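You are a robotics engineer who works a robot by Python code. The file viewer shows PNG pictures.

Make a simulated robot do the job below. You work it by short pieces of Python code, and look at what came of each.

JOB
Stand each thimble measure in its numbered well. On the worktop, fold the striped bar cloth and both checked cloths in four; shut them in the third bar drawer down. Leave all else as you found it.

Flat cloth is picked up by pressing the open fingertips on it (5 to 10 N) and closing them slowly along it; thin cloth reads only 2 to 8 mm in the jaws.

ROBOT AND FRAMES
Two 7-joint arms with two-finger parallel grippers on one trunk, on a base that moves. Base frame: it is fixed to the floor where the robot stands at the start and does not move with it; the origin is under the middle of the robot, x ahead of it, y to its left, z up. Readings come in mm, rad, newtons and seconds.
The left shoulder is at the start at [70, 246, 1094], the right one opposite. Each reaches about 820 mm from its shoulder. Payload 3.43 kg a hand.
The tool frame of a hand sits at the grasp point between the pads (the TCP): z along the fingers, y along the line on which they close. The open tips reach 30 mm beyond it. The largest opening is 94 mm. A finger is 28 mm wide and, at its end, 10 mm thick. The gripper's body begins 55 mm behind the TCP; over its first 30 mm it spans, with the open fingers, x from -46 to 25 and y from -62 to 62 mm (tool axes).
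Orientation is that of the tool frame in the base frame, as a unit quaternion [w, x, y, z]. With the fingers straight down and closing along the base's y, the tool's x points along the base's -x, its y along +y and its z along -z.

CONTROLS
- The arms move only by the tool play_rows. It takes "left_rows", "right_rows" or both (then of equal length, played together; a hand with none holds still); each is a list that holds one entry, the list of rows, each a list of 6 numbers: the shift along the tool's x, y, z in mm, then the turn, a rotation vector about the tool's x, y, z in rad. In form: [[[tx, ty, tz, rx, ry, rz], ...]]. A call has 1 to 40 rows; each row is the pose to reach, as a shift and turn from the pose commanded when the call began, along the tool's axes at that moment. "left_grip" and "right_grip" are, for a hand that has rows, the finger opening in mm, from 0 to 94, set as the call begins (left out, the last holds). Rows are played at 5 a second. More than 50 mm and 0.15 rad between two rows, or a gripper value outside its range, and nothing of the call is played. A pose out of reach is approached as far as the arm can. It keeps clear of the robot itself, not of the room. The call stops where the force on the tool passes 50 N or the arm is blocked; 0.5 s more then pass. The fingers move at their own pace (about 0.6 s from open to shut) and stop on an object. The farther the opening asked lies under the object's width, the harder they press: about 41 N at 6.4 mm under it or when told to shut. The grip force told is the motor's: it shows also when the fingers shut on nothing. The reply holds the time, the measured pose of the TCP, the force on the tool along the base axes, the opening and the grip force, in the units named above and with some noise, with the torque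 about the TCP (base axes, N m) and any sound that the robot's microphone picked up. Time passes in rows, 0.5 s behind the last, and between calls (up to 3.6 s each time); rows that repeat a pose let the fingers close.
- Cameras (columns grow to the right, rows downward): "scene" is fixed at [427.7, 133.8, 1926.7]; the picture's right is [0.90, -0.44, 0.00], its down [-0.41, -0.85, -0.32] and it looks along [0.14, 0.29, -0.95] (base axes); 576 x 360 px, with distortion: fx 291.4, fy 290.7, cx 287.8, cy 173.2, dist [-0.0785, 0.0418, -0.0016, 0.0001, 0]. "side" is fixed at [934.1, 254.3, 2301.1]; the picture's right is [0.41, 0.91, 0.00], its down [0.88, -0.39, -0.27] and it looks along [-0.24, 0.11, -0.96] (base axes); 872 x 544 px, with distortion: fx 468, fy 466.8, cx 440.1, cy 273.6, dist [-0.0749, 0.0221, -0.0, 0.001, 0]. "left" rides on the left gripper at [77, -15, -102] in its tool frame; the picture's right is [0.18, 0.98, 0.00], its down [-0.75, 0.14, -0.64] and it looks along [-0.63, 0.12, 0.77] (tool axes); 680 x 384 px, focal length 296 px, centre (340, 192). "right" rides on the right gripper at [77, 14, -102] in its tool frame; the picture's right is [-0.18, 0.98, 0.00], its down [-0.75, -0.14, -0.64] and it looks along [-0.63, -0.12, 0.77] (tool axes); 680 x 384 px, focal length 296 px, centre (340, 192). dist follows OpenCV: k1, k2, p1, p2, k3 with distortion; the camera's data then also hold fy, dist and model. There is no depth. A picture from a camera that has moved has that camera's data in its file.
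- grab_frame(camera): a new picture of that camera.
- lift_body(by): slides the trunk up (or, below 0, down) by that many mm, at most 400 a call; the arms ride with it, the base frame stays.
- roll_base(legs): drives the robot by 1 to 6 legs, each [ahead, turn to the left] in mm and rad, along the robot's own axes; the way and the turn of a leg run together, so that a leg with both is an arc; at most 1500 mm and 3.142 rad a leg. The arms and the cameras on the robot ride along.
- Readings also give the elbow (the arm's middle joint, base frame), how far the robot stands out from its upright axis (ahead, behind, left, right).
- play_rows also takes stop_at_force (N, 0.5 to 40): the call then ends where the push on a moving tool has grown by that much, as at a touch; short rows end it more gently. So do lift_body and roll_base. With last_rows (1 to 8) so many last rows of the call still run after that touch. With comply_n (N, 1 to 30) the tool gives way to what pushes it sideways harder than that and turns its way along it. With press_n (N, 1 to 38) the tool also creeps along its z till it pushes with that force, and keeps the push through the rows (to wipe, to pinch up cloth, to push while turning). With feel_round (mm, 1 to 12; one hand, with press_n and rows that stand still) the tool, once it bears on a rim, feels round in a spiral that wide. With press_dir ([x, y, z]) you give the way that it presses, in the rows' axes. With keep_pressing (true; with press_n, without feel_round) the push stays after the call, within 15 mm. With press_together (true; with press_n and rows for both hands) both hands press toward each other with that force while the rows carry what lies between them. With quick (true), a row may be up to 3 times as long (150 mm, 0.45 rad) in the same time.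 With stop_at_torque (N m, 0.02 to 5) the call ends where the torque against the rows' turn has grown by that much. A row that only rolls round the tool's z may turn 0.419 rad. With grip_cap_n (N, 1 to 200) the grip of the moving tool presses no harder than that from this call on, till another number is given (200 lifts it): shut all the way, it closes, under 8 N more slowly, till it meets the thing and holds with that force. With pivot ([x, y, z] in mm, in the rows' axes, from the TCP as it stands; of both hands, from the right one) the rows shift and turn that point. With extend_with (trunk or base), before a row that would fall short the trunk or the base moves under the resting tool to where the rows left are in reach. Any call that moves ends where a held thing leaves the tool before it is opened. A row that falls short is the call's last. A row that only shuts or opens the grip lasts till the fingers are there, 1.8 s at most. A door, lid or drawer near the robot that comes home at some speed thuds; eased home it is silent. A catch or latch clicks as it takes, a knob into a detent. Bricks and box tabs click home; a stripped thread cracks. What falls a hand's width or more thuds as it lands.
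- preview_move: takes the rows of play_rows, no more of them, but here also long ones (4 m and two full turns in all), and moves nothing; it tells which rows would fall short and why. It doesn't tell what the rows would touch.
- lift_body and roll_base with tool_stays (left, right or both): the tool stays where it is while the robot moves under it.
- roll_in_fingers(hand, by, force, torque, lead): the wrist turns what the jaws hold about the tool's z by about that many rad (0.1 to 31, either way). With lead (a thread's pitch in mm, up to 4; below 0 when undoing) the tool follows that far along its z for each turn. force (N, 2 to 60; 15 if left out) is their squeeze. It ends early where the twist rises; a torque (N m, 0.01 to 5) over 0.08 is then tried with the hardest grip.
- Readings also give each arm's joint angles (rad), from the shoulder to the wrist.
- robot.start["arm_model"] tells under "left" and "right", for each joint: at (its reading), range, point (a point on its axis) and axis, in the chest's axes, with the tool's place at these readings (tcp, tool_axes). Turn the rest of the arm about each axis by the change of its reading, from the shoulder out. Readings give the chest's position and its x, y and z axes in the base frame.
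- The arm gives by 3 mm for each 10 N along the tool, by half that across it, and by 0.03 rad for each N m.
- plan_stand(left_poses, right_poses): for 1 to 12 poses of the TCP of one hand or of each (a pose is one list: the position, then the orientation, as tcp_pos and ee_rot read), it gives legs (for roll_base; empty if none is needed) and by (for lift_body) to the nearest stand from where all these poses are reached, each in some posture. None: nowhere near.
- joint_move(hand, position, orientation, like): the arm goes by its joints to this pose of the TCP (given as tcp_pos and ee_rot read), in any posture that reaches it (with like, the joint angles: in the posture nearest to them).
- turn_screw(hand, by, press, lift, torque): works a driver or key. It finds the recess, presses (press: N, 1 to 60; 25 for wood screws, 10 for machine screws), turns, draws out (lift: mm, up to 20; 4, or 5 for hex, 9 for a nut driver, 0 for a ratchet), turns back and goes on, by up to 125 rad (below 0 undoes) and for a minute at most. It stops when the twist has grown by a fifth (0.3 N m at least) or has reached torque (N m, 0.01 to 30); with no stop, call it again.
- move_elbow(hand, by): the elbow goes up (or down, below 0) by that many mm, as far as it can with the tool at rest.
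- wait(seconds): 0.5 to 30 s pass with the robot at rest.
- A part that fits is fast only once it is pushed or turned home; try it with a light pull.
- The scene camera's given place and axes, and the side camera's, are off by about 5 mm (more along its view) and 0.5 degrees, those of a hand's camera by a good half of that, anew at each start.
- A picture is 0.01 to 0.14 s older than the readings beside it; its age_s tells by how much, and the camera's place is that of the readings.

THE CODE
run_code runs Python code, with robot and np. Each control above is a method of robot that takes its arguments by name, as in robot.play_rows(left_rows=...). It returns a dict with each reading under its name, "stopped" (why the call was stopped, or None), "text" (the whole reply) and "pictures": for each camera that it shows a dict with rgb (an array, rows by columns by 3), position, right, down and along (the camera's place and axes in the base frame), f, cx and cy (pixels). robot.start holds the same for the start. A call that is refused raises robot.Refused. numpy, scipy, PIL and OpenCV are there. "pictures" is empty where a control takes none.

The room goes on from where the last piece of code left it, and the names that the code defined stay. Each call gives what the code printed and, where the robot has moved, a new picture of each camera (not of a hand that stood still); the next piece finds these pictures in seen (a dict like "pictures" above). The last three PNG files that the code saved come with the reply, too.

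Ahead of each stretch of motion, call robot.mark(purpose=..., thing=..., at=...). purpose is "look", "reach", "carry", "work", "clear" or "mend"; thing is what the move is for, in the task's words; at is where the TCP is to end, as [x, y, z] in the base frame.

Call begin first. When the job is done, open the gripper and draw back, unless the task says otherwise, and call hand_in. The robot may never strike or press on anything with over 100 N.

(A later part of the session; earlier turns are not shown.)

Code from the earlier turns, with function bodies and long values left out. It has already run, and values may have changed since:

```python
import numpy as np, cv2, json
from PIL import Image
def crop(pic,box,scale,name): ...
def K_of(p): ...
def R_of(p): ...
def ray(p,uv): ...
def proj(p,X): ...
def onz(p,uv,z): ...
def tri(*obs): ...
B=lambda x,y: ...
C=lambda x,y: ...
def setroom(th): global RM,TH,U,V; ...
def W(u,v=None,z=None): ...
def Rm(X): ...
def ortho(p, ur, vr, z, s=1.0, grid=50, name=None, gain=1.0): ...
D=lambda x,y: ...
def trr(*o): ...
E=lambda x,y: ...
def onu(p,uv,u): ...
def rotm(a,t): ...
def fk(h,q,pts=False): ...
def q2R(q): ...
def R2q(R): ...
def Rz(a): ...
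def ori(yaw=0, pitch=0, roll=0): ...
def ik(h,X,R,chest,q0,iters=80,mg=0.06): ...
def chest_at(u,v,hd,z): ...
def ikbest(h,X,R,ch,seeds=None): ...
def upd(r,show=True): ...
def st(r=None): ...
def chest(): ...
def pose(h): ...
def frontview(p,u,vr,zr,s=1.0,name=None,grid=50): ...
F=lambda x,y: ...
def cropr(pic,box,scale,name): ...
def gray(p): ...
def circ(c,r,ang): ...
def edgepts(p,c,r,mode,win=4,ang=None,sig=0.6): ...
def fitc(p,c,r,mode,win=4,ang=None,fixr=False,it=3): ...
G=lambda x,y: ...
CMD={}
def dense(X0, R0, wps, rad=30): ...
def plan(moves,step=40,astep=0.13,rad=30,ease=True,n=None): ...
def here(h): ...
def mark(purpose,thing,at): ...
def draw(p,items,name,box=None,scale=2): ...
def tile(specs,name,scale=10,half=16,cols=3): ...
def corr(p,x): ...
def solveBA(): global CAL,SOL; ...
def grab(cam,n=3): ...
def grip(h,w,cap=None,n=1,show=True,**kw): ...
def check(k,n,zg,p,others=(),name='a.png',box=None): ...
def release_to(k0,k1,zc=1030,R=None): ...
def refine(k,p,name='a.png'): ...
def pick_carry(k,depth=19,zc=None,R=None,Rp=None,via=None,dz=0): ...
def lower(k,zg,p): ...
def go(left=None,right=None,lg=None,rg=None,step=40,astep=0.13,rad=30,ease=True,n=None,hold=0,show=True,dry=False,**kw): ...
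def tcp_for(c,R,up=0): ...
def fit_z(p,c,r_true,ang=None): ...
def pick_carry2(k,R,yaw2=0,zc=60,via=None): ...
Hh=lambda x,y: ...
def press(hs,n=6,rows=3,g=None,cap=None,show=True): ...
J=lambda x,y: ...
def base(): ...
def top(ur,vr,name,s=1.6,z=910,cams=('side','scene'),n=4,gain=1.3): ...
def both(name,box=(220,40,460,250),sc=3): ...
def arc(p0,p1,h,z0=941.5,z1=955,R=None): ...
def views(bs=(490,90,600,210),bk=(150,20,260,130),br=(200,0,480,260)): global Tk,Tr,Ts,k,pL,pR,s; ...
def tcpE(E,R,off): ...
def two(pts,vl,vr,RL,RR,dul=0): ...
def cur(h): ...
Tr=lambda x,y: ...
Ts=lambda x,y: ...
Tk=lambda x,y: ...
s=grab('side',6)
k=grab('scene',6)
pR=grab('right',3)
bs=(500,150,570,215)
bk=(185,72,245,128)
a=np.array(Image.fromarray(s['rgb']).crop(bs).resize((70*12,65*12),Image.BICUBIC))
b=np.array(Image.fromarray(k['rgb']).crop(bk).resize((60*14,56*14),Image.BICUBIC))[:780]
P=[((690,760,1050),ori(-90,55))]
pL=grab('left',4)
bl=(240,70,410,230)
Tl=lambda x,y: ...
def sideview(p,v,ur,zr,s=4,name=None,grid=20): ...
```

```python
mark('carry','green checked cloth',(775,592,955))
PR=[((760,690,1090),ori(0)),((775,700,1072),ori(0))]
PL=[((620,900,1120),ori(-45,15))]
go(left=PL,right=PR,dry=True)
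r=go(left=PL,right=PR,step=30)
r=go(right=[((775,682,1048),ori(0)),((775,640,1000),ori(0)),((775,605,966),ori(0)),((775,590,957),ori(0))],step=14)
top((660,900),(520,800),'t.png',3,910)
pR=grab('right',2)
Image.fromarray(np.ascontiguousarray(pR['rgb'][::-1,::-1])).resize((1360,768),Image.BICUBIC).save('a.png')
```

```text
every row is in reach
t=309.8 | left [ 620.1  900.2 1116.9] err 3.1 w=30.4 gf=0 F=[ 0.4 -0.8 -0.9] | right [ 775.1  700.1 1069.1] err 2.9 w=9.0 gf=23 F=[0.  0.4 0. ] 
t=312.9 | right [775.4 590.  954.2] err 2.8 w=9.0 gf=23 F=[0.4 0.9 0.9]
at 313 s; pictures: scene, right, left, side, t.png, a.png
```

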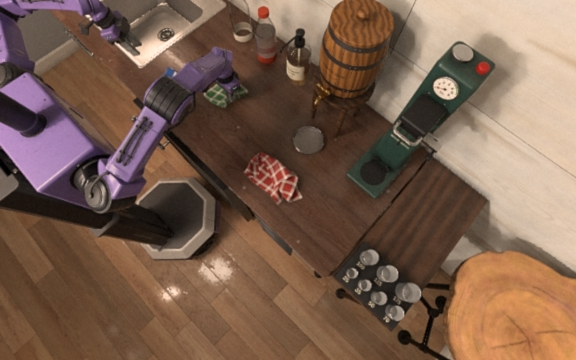

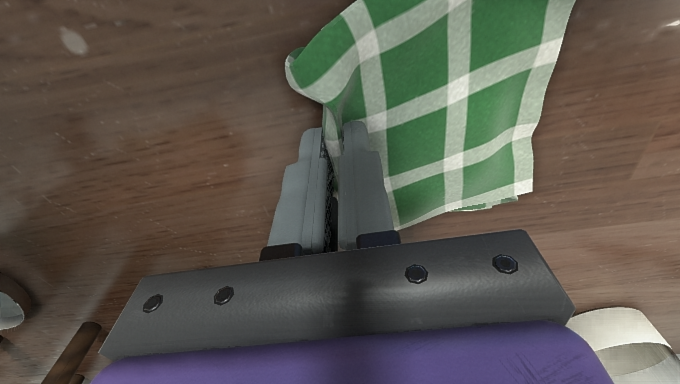

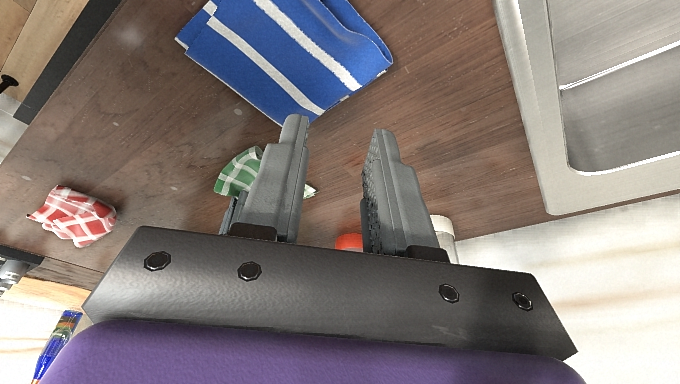

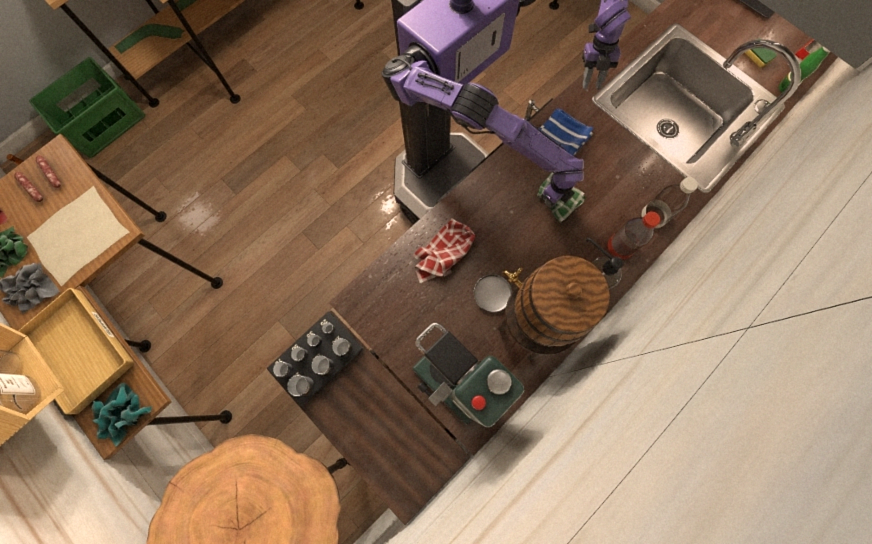

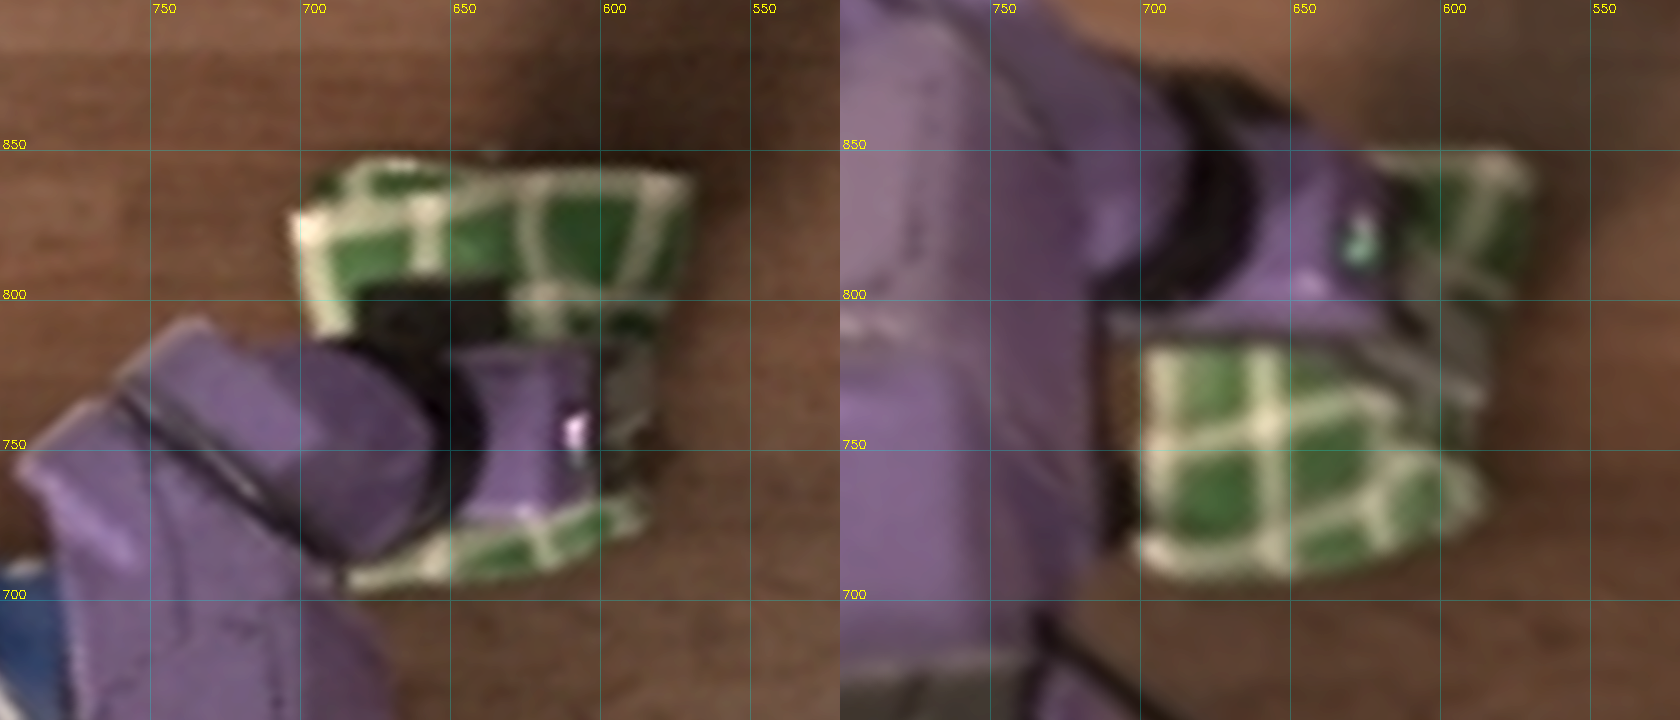

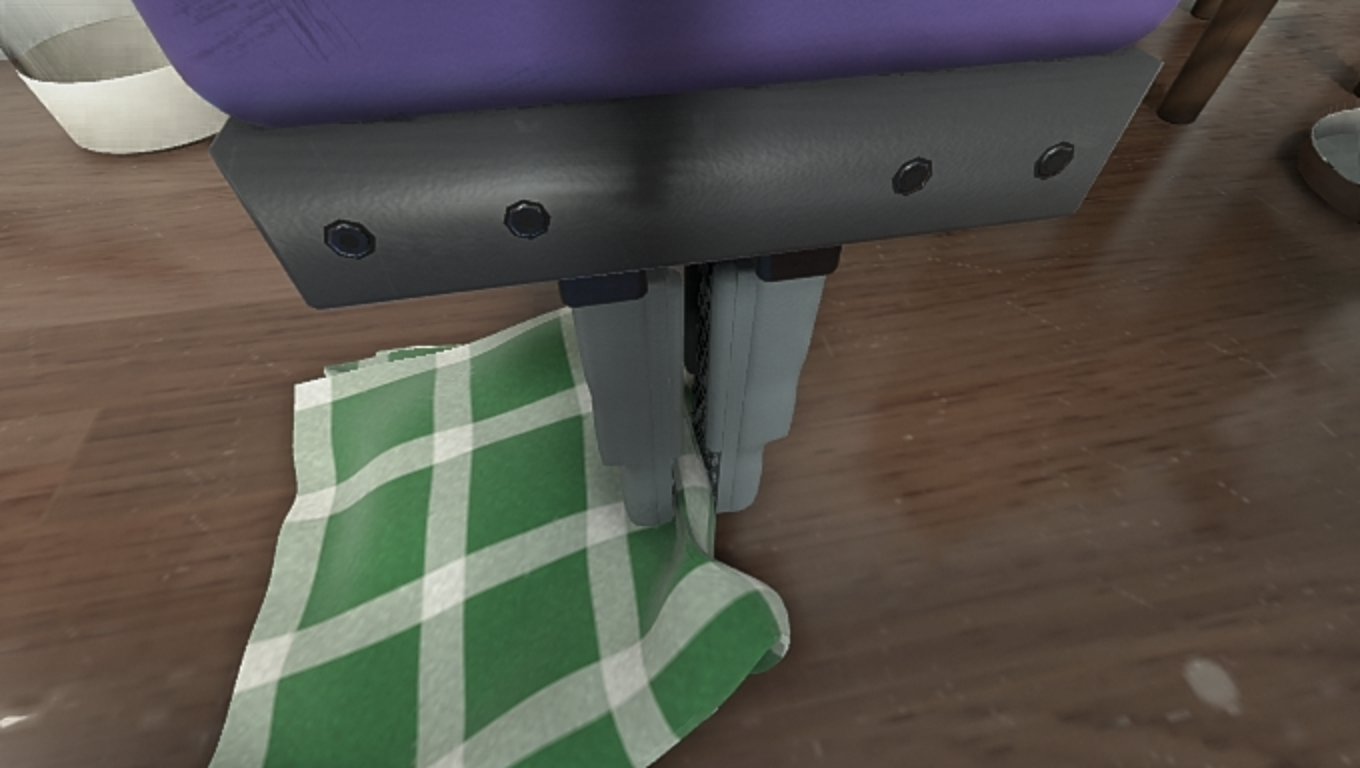

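```python
mark('clear','green checked cloth',(720,480,1090))
r=go(right=[((775,586,958),ori(0))],rg=40,hold=1)
r=go(right=[((775,584,1000),ori(0)),((720,480,1090),ori(0))],step=35)
top((540,900),(60,940),'t.png',1.1,910)
pR=grab('right',2)
Image.fromarray(np.ascontiguousarray(pR['rgb'][::-1,::-1])).resize((1360,768),Image.BICUBIC).save('a.png')
print(r['text'])
```

```text
t=313.5 | right [775.3 585.8 954.9] err 3.1 w=40.0 gf=0 F=[0.1 1.  0.4] 
t=315.4 | right [ 720.7  480.3 1087.3] err 2.8 w=40.0 gf=0 F=[-0.1  0.4  0. ] 
clock: 315.4
left_tcp_pos: [263.9, 1061.0, 1117.0]
left_ee_rot: [0.129, 0.21, 0.969, -0.026]
left_force: [0.6, -0.2, -0.7]
left_torque: [0.05, 0.05, -0.01]
left_width: 30.4
left_gripper_force: 0.0
left_joint angles: [1.861, 1.239, 1.587, 2.241, -0.822, -1.789, 0.789]
left_elbow: [-59.0, 1260.0, 1238.0]
right_tcp_pos: [505.6, 703.2, 1087.3]
right_ee_rot: [0.0, -0.179, 0.984, 0.0]
right_force: [-0.2, 0.3, 0.0]
right_torque: [-0.06, -0.03, -0.03]
right_width: 40.0
right_gripper_force: 0.1
right_joint angles: [2.574, 0.36, 0.394, 1.714, -0.237, -1.246, 0.831]
right_elbow: [292.0, 486.0, 1420.0]
right joints allow a turn about the tool's z of: [2.793, -5.061]
trunk travel left (down, up): [-783.0, 57.0]
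robot x, y, heading: [-55.0, 718.0, 0.359]
stands out: [580.0, 270.0, 580.0, 410.0]
chest position: [-52.2, 716.6, 1202.3]
chest axes: [[0.9351, 0.3543, -0.0004], [-0.3543, 0.9351, -0.0001], [0.0003, 0.0002, 1.0]]
at 315 s; pictures: scene, right, side, t.png, a.png
```

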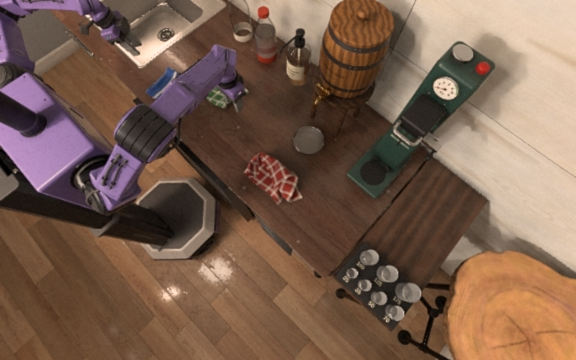

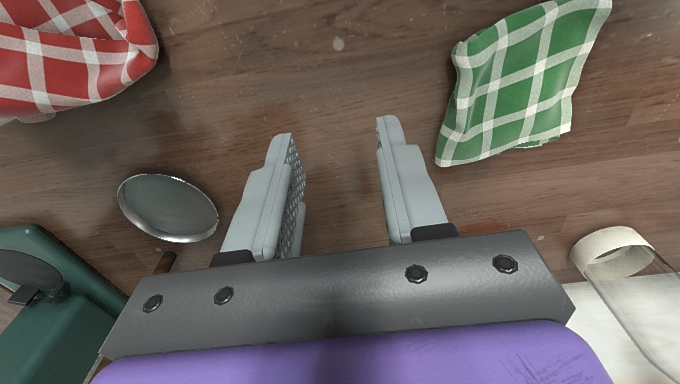

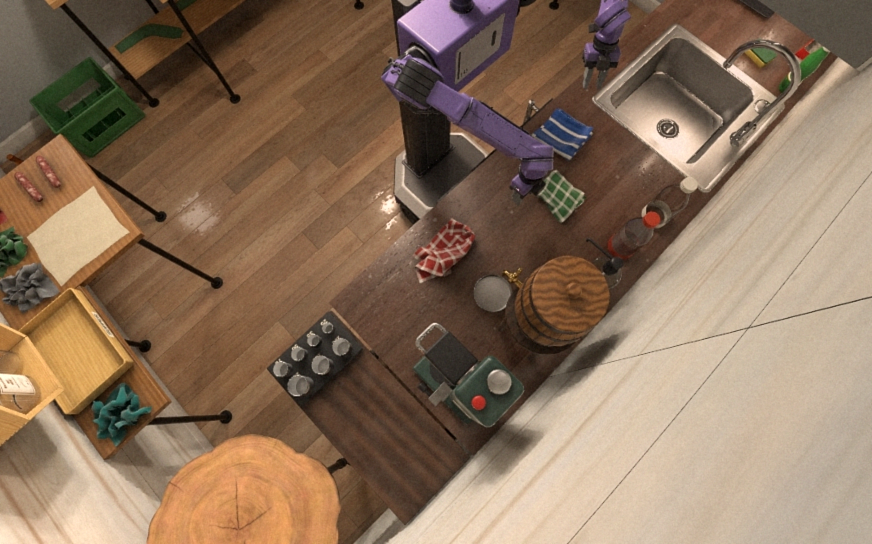

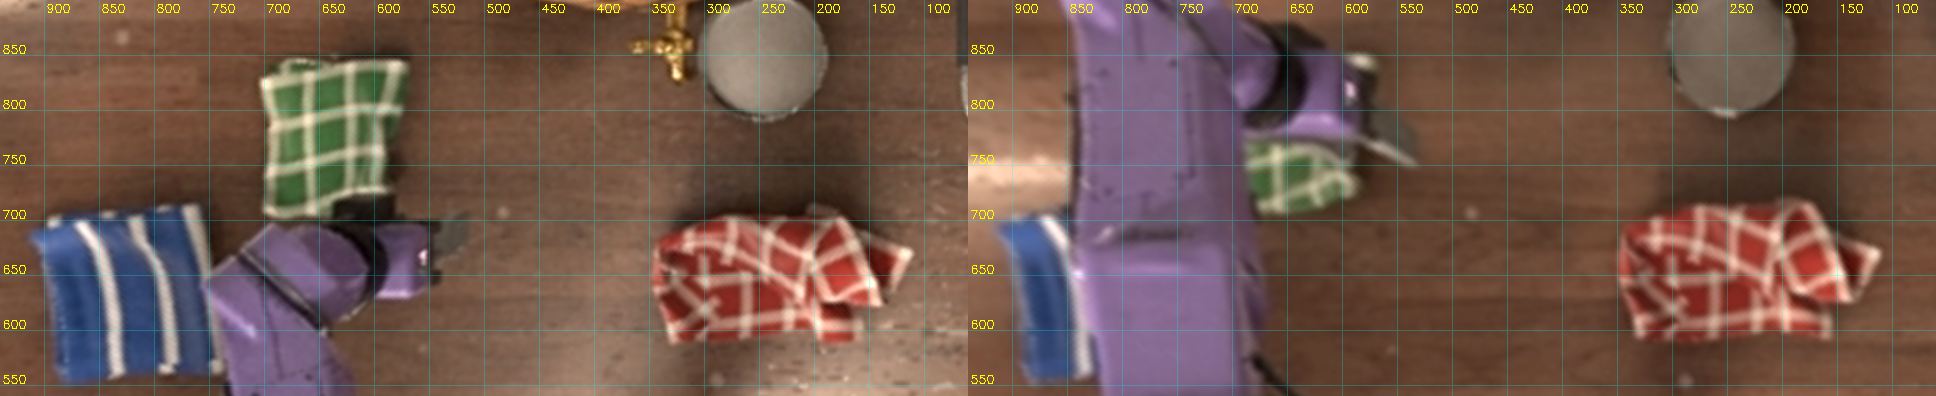

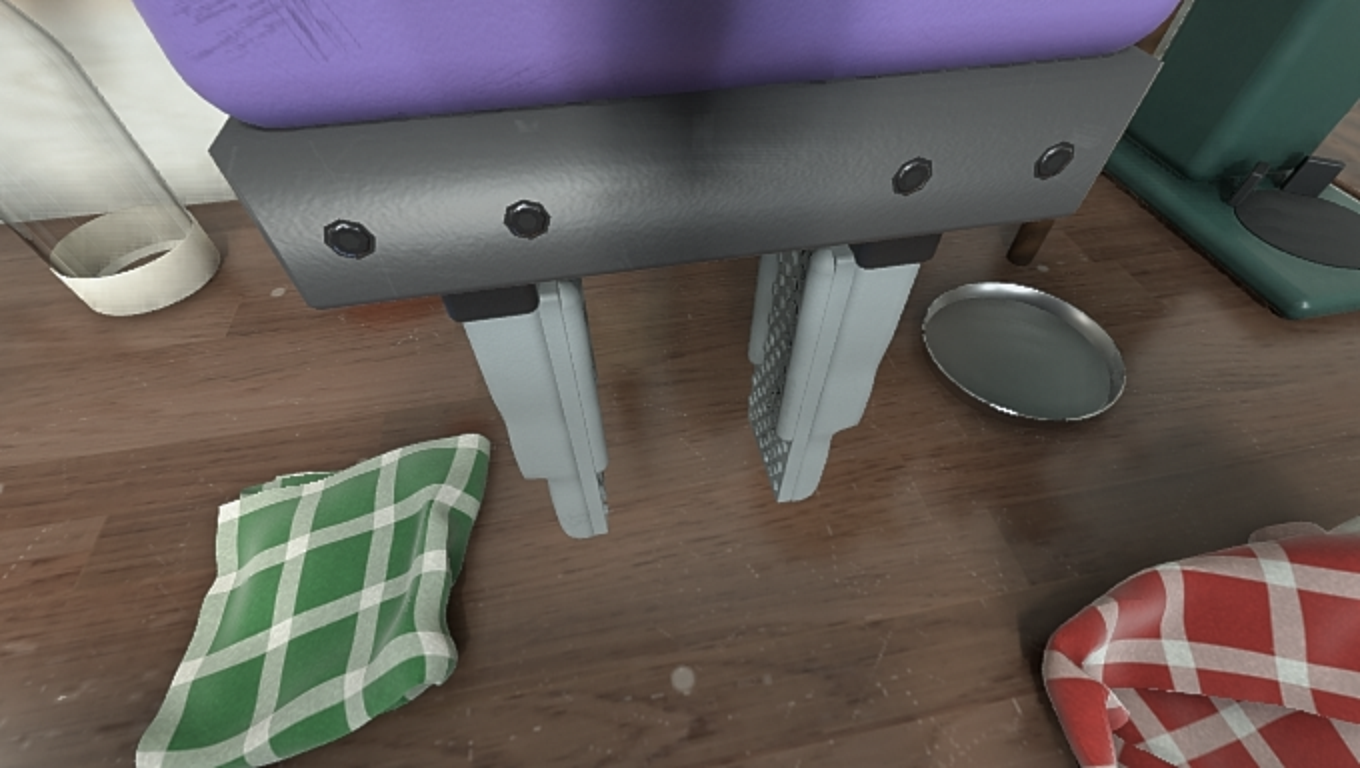

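```python
mark('reach','red checked cloth',(665,135,1030))
P=[((665,135,1030),ori(-5))]
go(right=P,dry=True)
r=go(right=P,rg=26,step=45)
pR=grab('right',3)
Image.fromarray(np.ascontiguousarray(pR['rgb'][::-1,::-1])).resize((1360,768),Image.BICUBIC).save('a.png')
ortho(pR,(570,740),(80,360),912,4,20,'d.png');
```

```text
every row is in reach
t=317.9 | right [ 664.3  134.5 1027.5] err 2.7 w=25.0 gf=0 F=[ 0.5  0.8 -0.3]
at 318 s; pictures: scene, right, side, a.png, d.png
```

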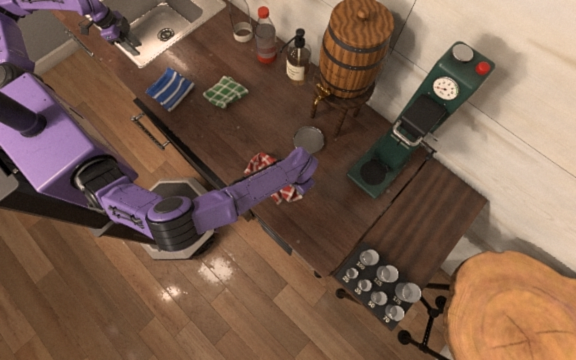

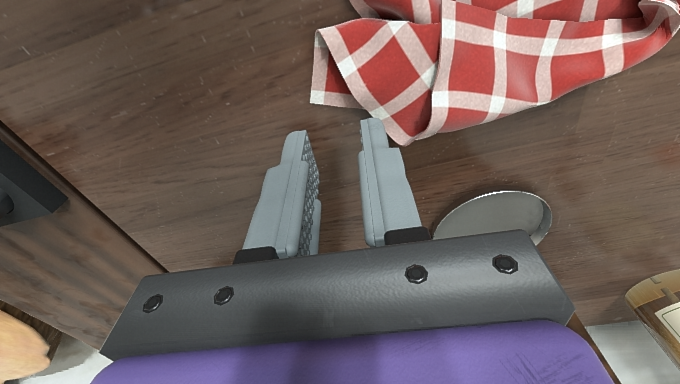

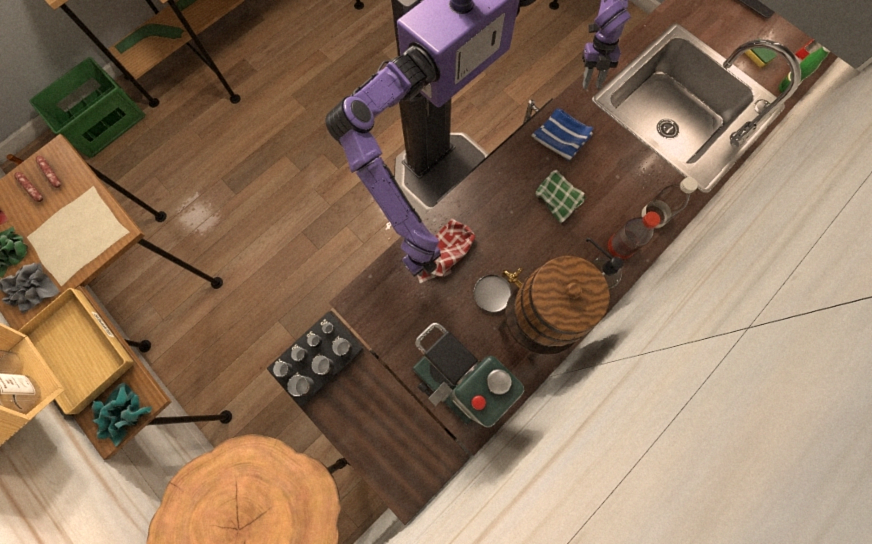

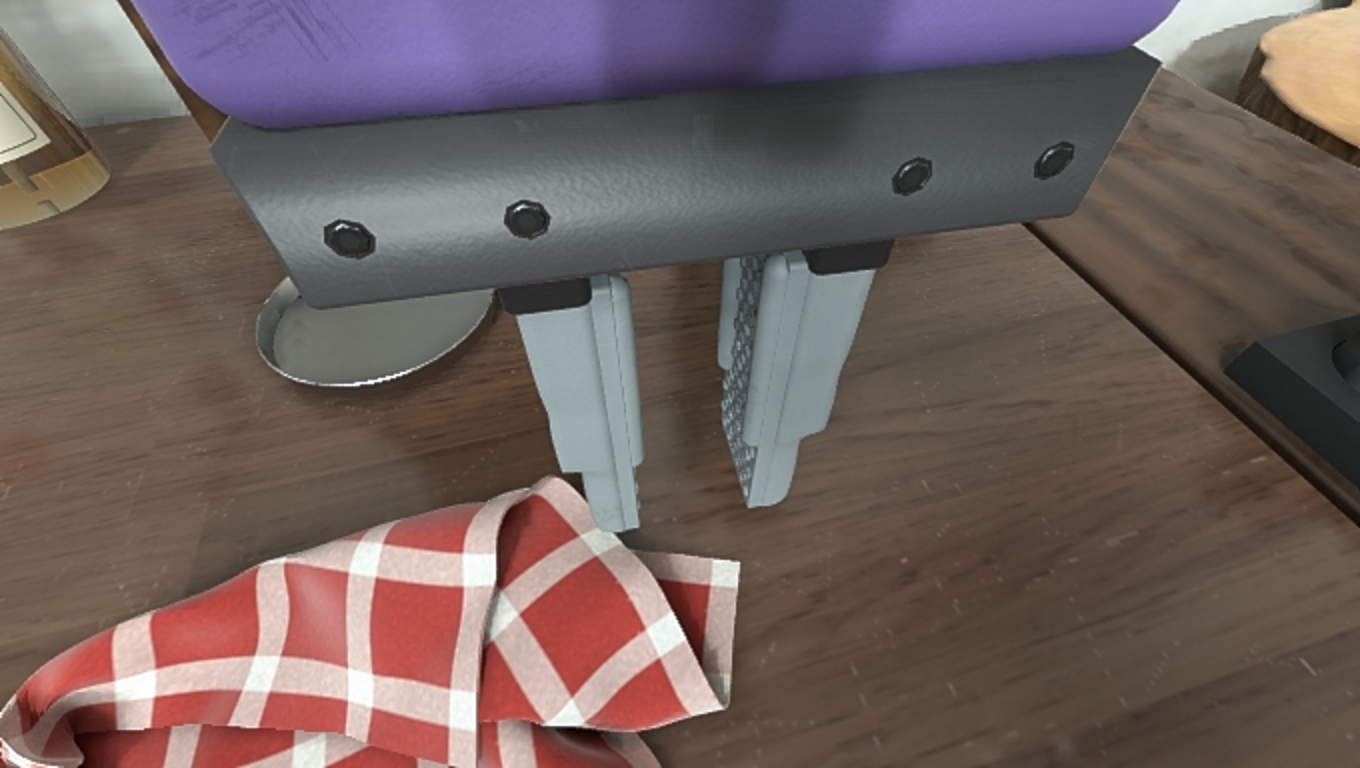

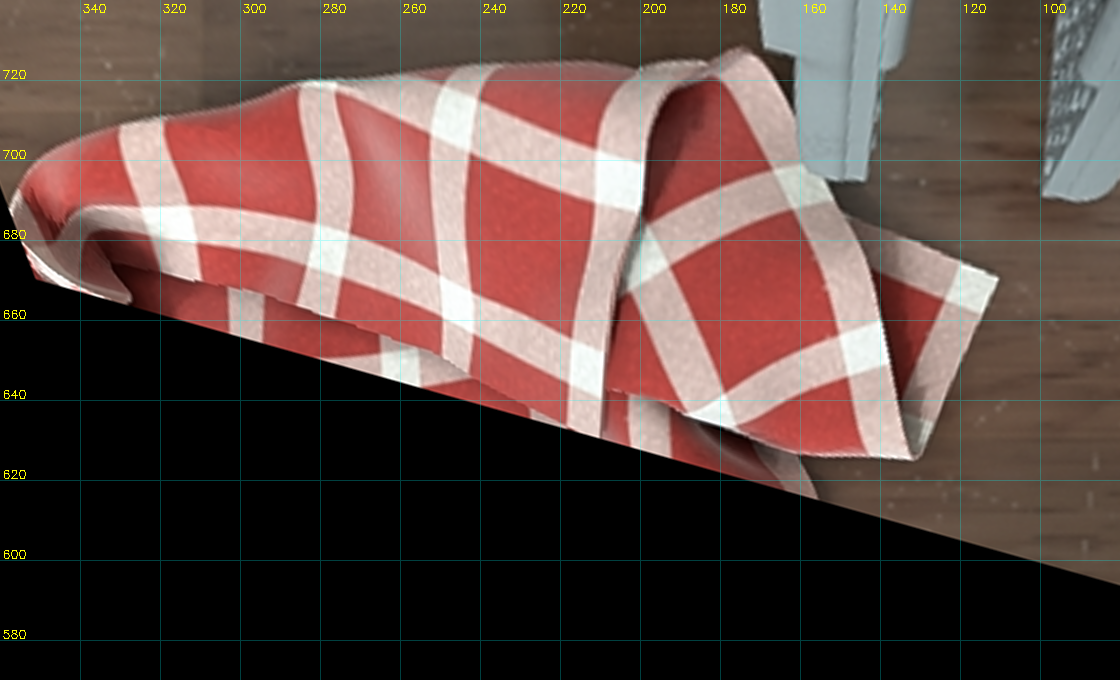

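```python
Image.fromarray(np.vstack([ortho(q,(570,740),(80,380),918,4,50,None,1.3) for q in (s,k)])).save('t.png')
br=(290,0,500,160)
cropr(pR,br,6,'a.png');Tr=lambda x,y:(br[2]-x/6-.5,br[3]-y/6-.5)
```

```text
at 318 s; pictures: t.png, a.png
```

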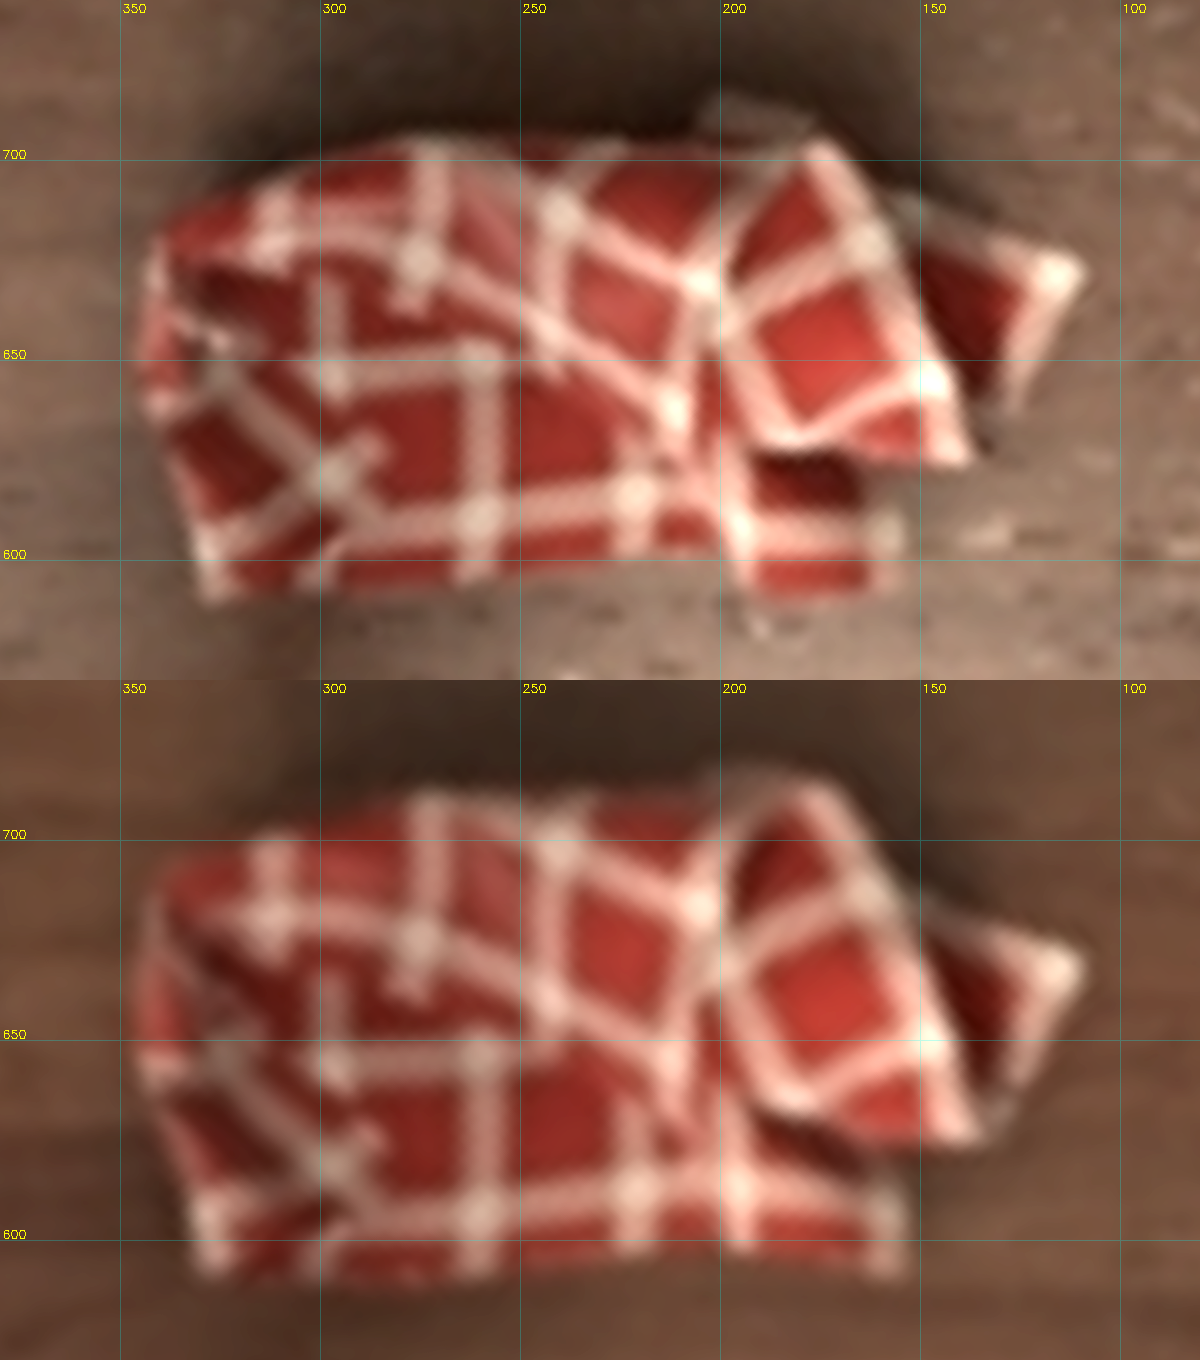

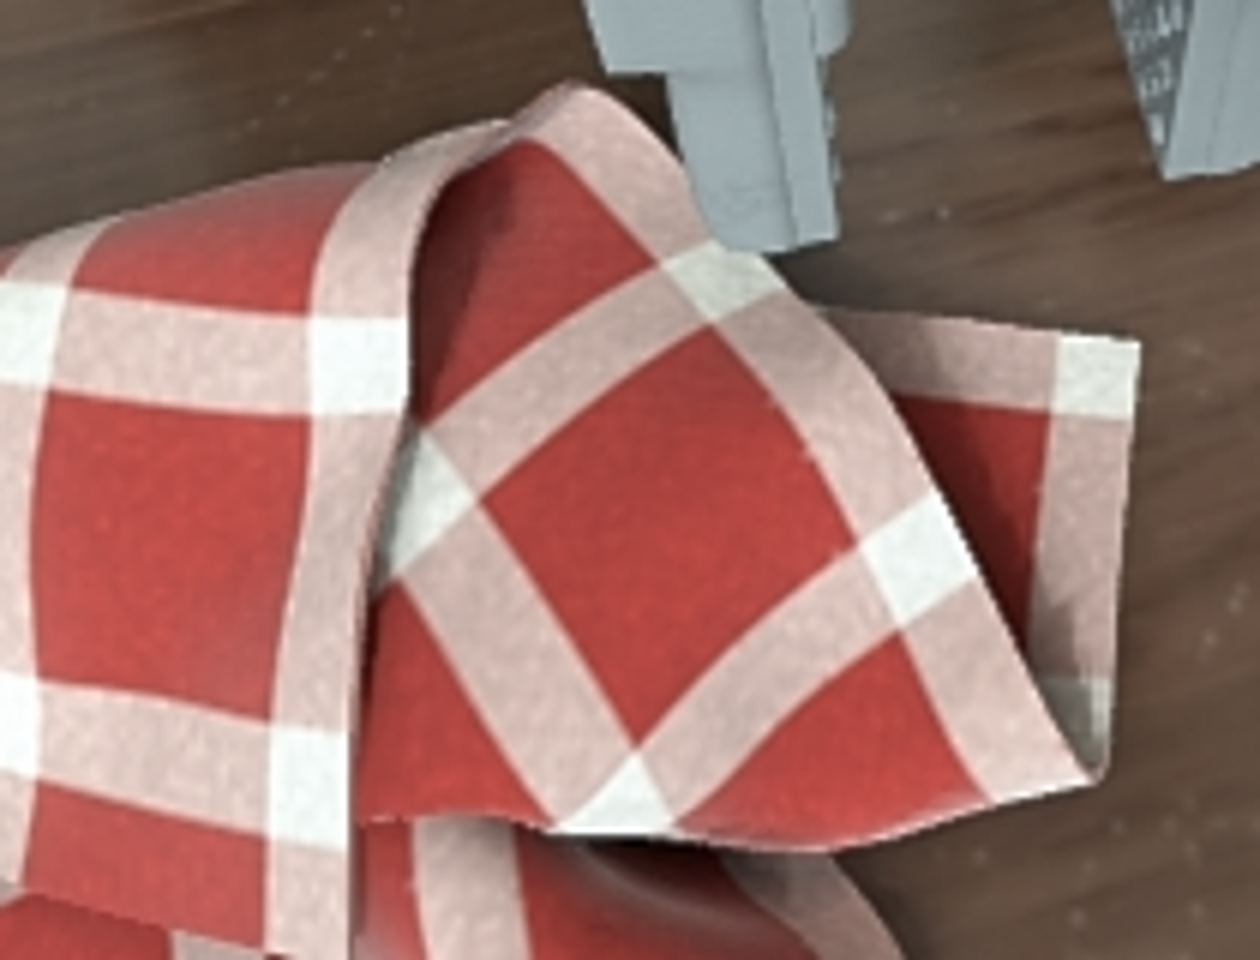

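```python
D0=np.array([670.5,110.5]);dd=np.array([-0.33,0.944])
c=D0+dd*21;c0=D0+dd*7
mark('reach','red checked cloth',(*c,941))
r=go(right=[((*c0,985),ori(15)),((*c0,949),ori(19)),((*c,948),ori(19))],step=16,rad=5)
pR=grab('right',2);cropr(pR,(230,20,470,220),5,'a.png')
r=press(['right'],6,3)
r=press(['right'],6,4,g=0,cap=25)
pR=grab('right',2);cropr(pR,(230,20,470,220),5,'b.png')
```

```text
t=319.9 | right [663.5 129.5 945.5] err 2.6 w=25.0 gf=0 F=[0.2 0.  0.1] 
press right t=320.9 None [663.1 130.2 941.7] w 25.0 gf 0.0 F [-0.9 -0.3  4.4]
press right t=322.6 None [663.5 130.3 941.7] w 1.6 gf 24.6 F [-0.   0.5  6.1]
at 323 s; pictures: scene, right, side, a.png, b.png
```

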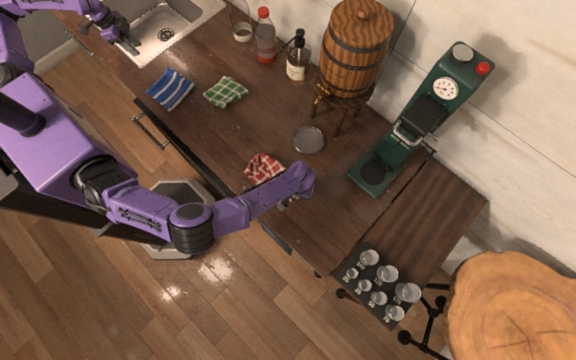

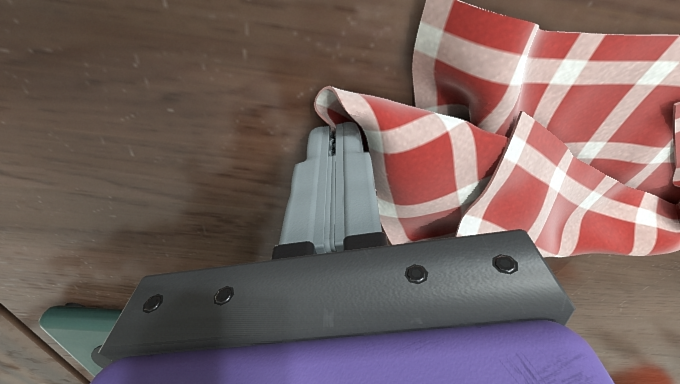

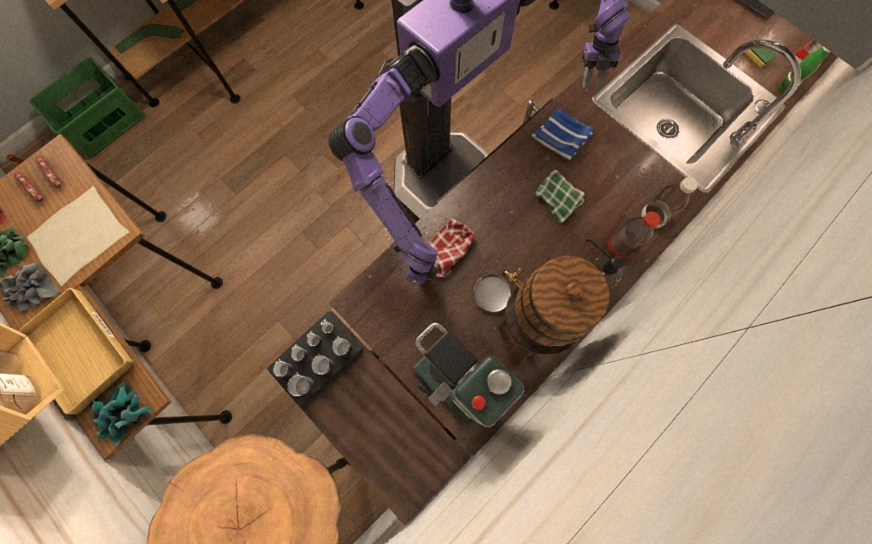

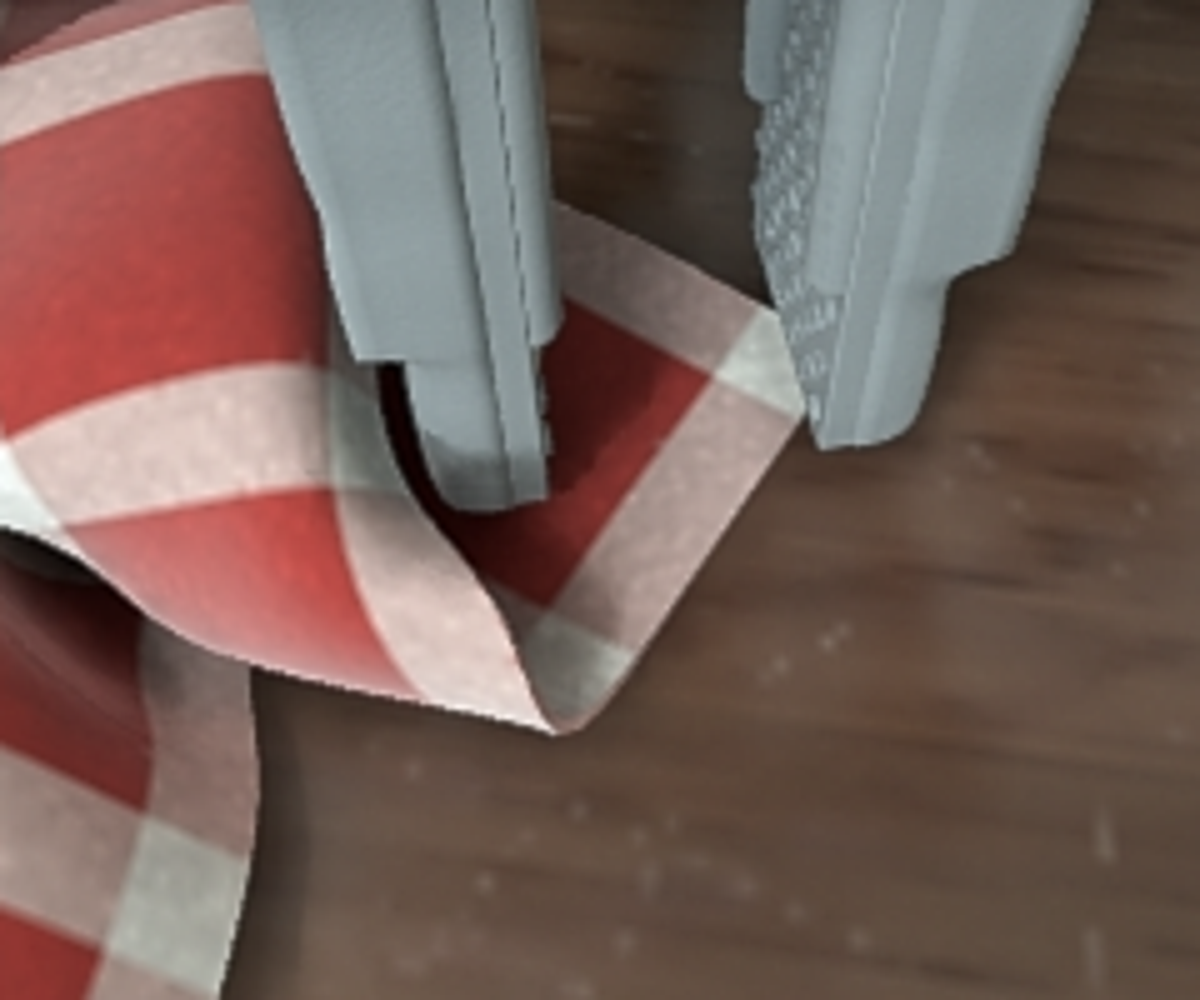

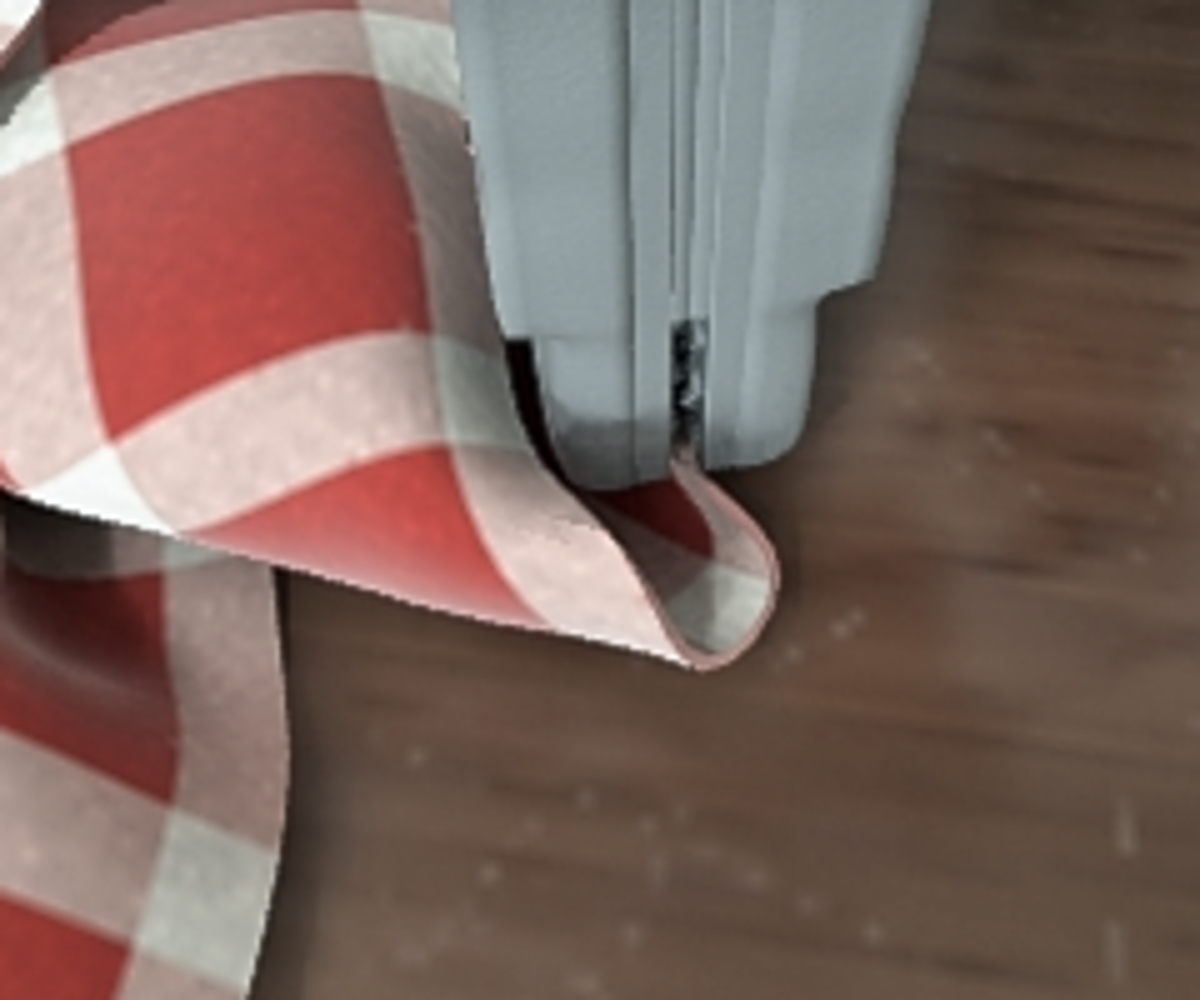

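```python
CMD['right']=(pose('right')[0],ori(19))
mark('work','red checked cloth',(620,380,1305))
PR=[((662,125,1000),ori(19)),((640,200,1200),ori(50)),((620,380,1305),ori(90))]
PL=[((625,780,1100),ori(-75,50)),((620,660,1060),ori(-90,72))]
go(left=PL,right=PR,dry=True)
r=go(left=PL,right=PR,lg=40,step=36,rad=60,hold=3)
def look3(bs=(400,110,560,270),bk=(180,60,320,200)):
    global pR,pL,s,k,Ts,Tk,Tl,Tr
    pL=grab('left',3);pR=grab('right',2);s=grab('side',4);k=grab('scene',4)
    Image.fromarray(np.ascontiguousarray(pL['rgb'][::-1,::-1])).resize((1360,768),Image.BICUBIC).save('a.png')
    Tl=Tr=lambda x,y:(680-x/2-.5,384-y/2-.5)
    sa=800/(bs[3]-bs[1]);sk=800/(bk[3]-bk[1])
    a=np.array(Image.fromarray(s['rgb']).crop(bs).resize((int((bs[2]-bs[0])*sa),800),Image.BICUBIC));b=np.array(Image.fromarray(k['rgb']).crop(bk).resize((int((bk[2]-bk[0])*sk),800),Image.BICUBIC))
    Image.fromarray(np.clip(np.hstack([a,b])*1.3,0,255).astype(np.uint8)).save('b.png');w0=a.shape[1]
    Ts=lambda x,y:(bs[0]+x/sa-.5,bs[1]+y/sa-.5);Tk=lambda x,y:(bk[0]+(x-w0)/sk-.5,bk[1]+y/sk-.5)
    Image.fromarray(np.ascontiguousarray(pR['rgb'][::-1,::-1])).resize((1360,768),Image.BICUBIC).save('c.png')
look3()
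```

```text
every row is in reach
t=327.2 | left [ 620.2  659.8 1056.7] err 3.3 w=40.6 gf=0 F=[ 0.7  0.1 -2.6] | right [ 620.7  379.2 1302.5] err 2.7 w=1.6 gf=25 F=[0.4 0.9 1.1]
at 328 s; pictures: scene, right, left, side, a.png, b.png, c.png
```

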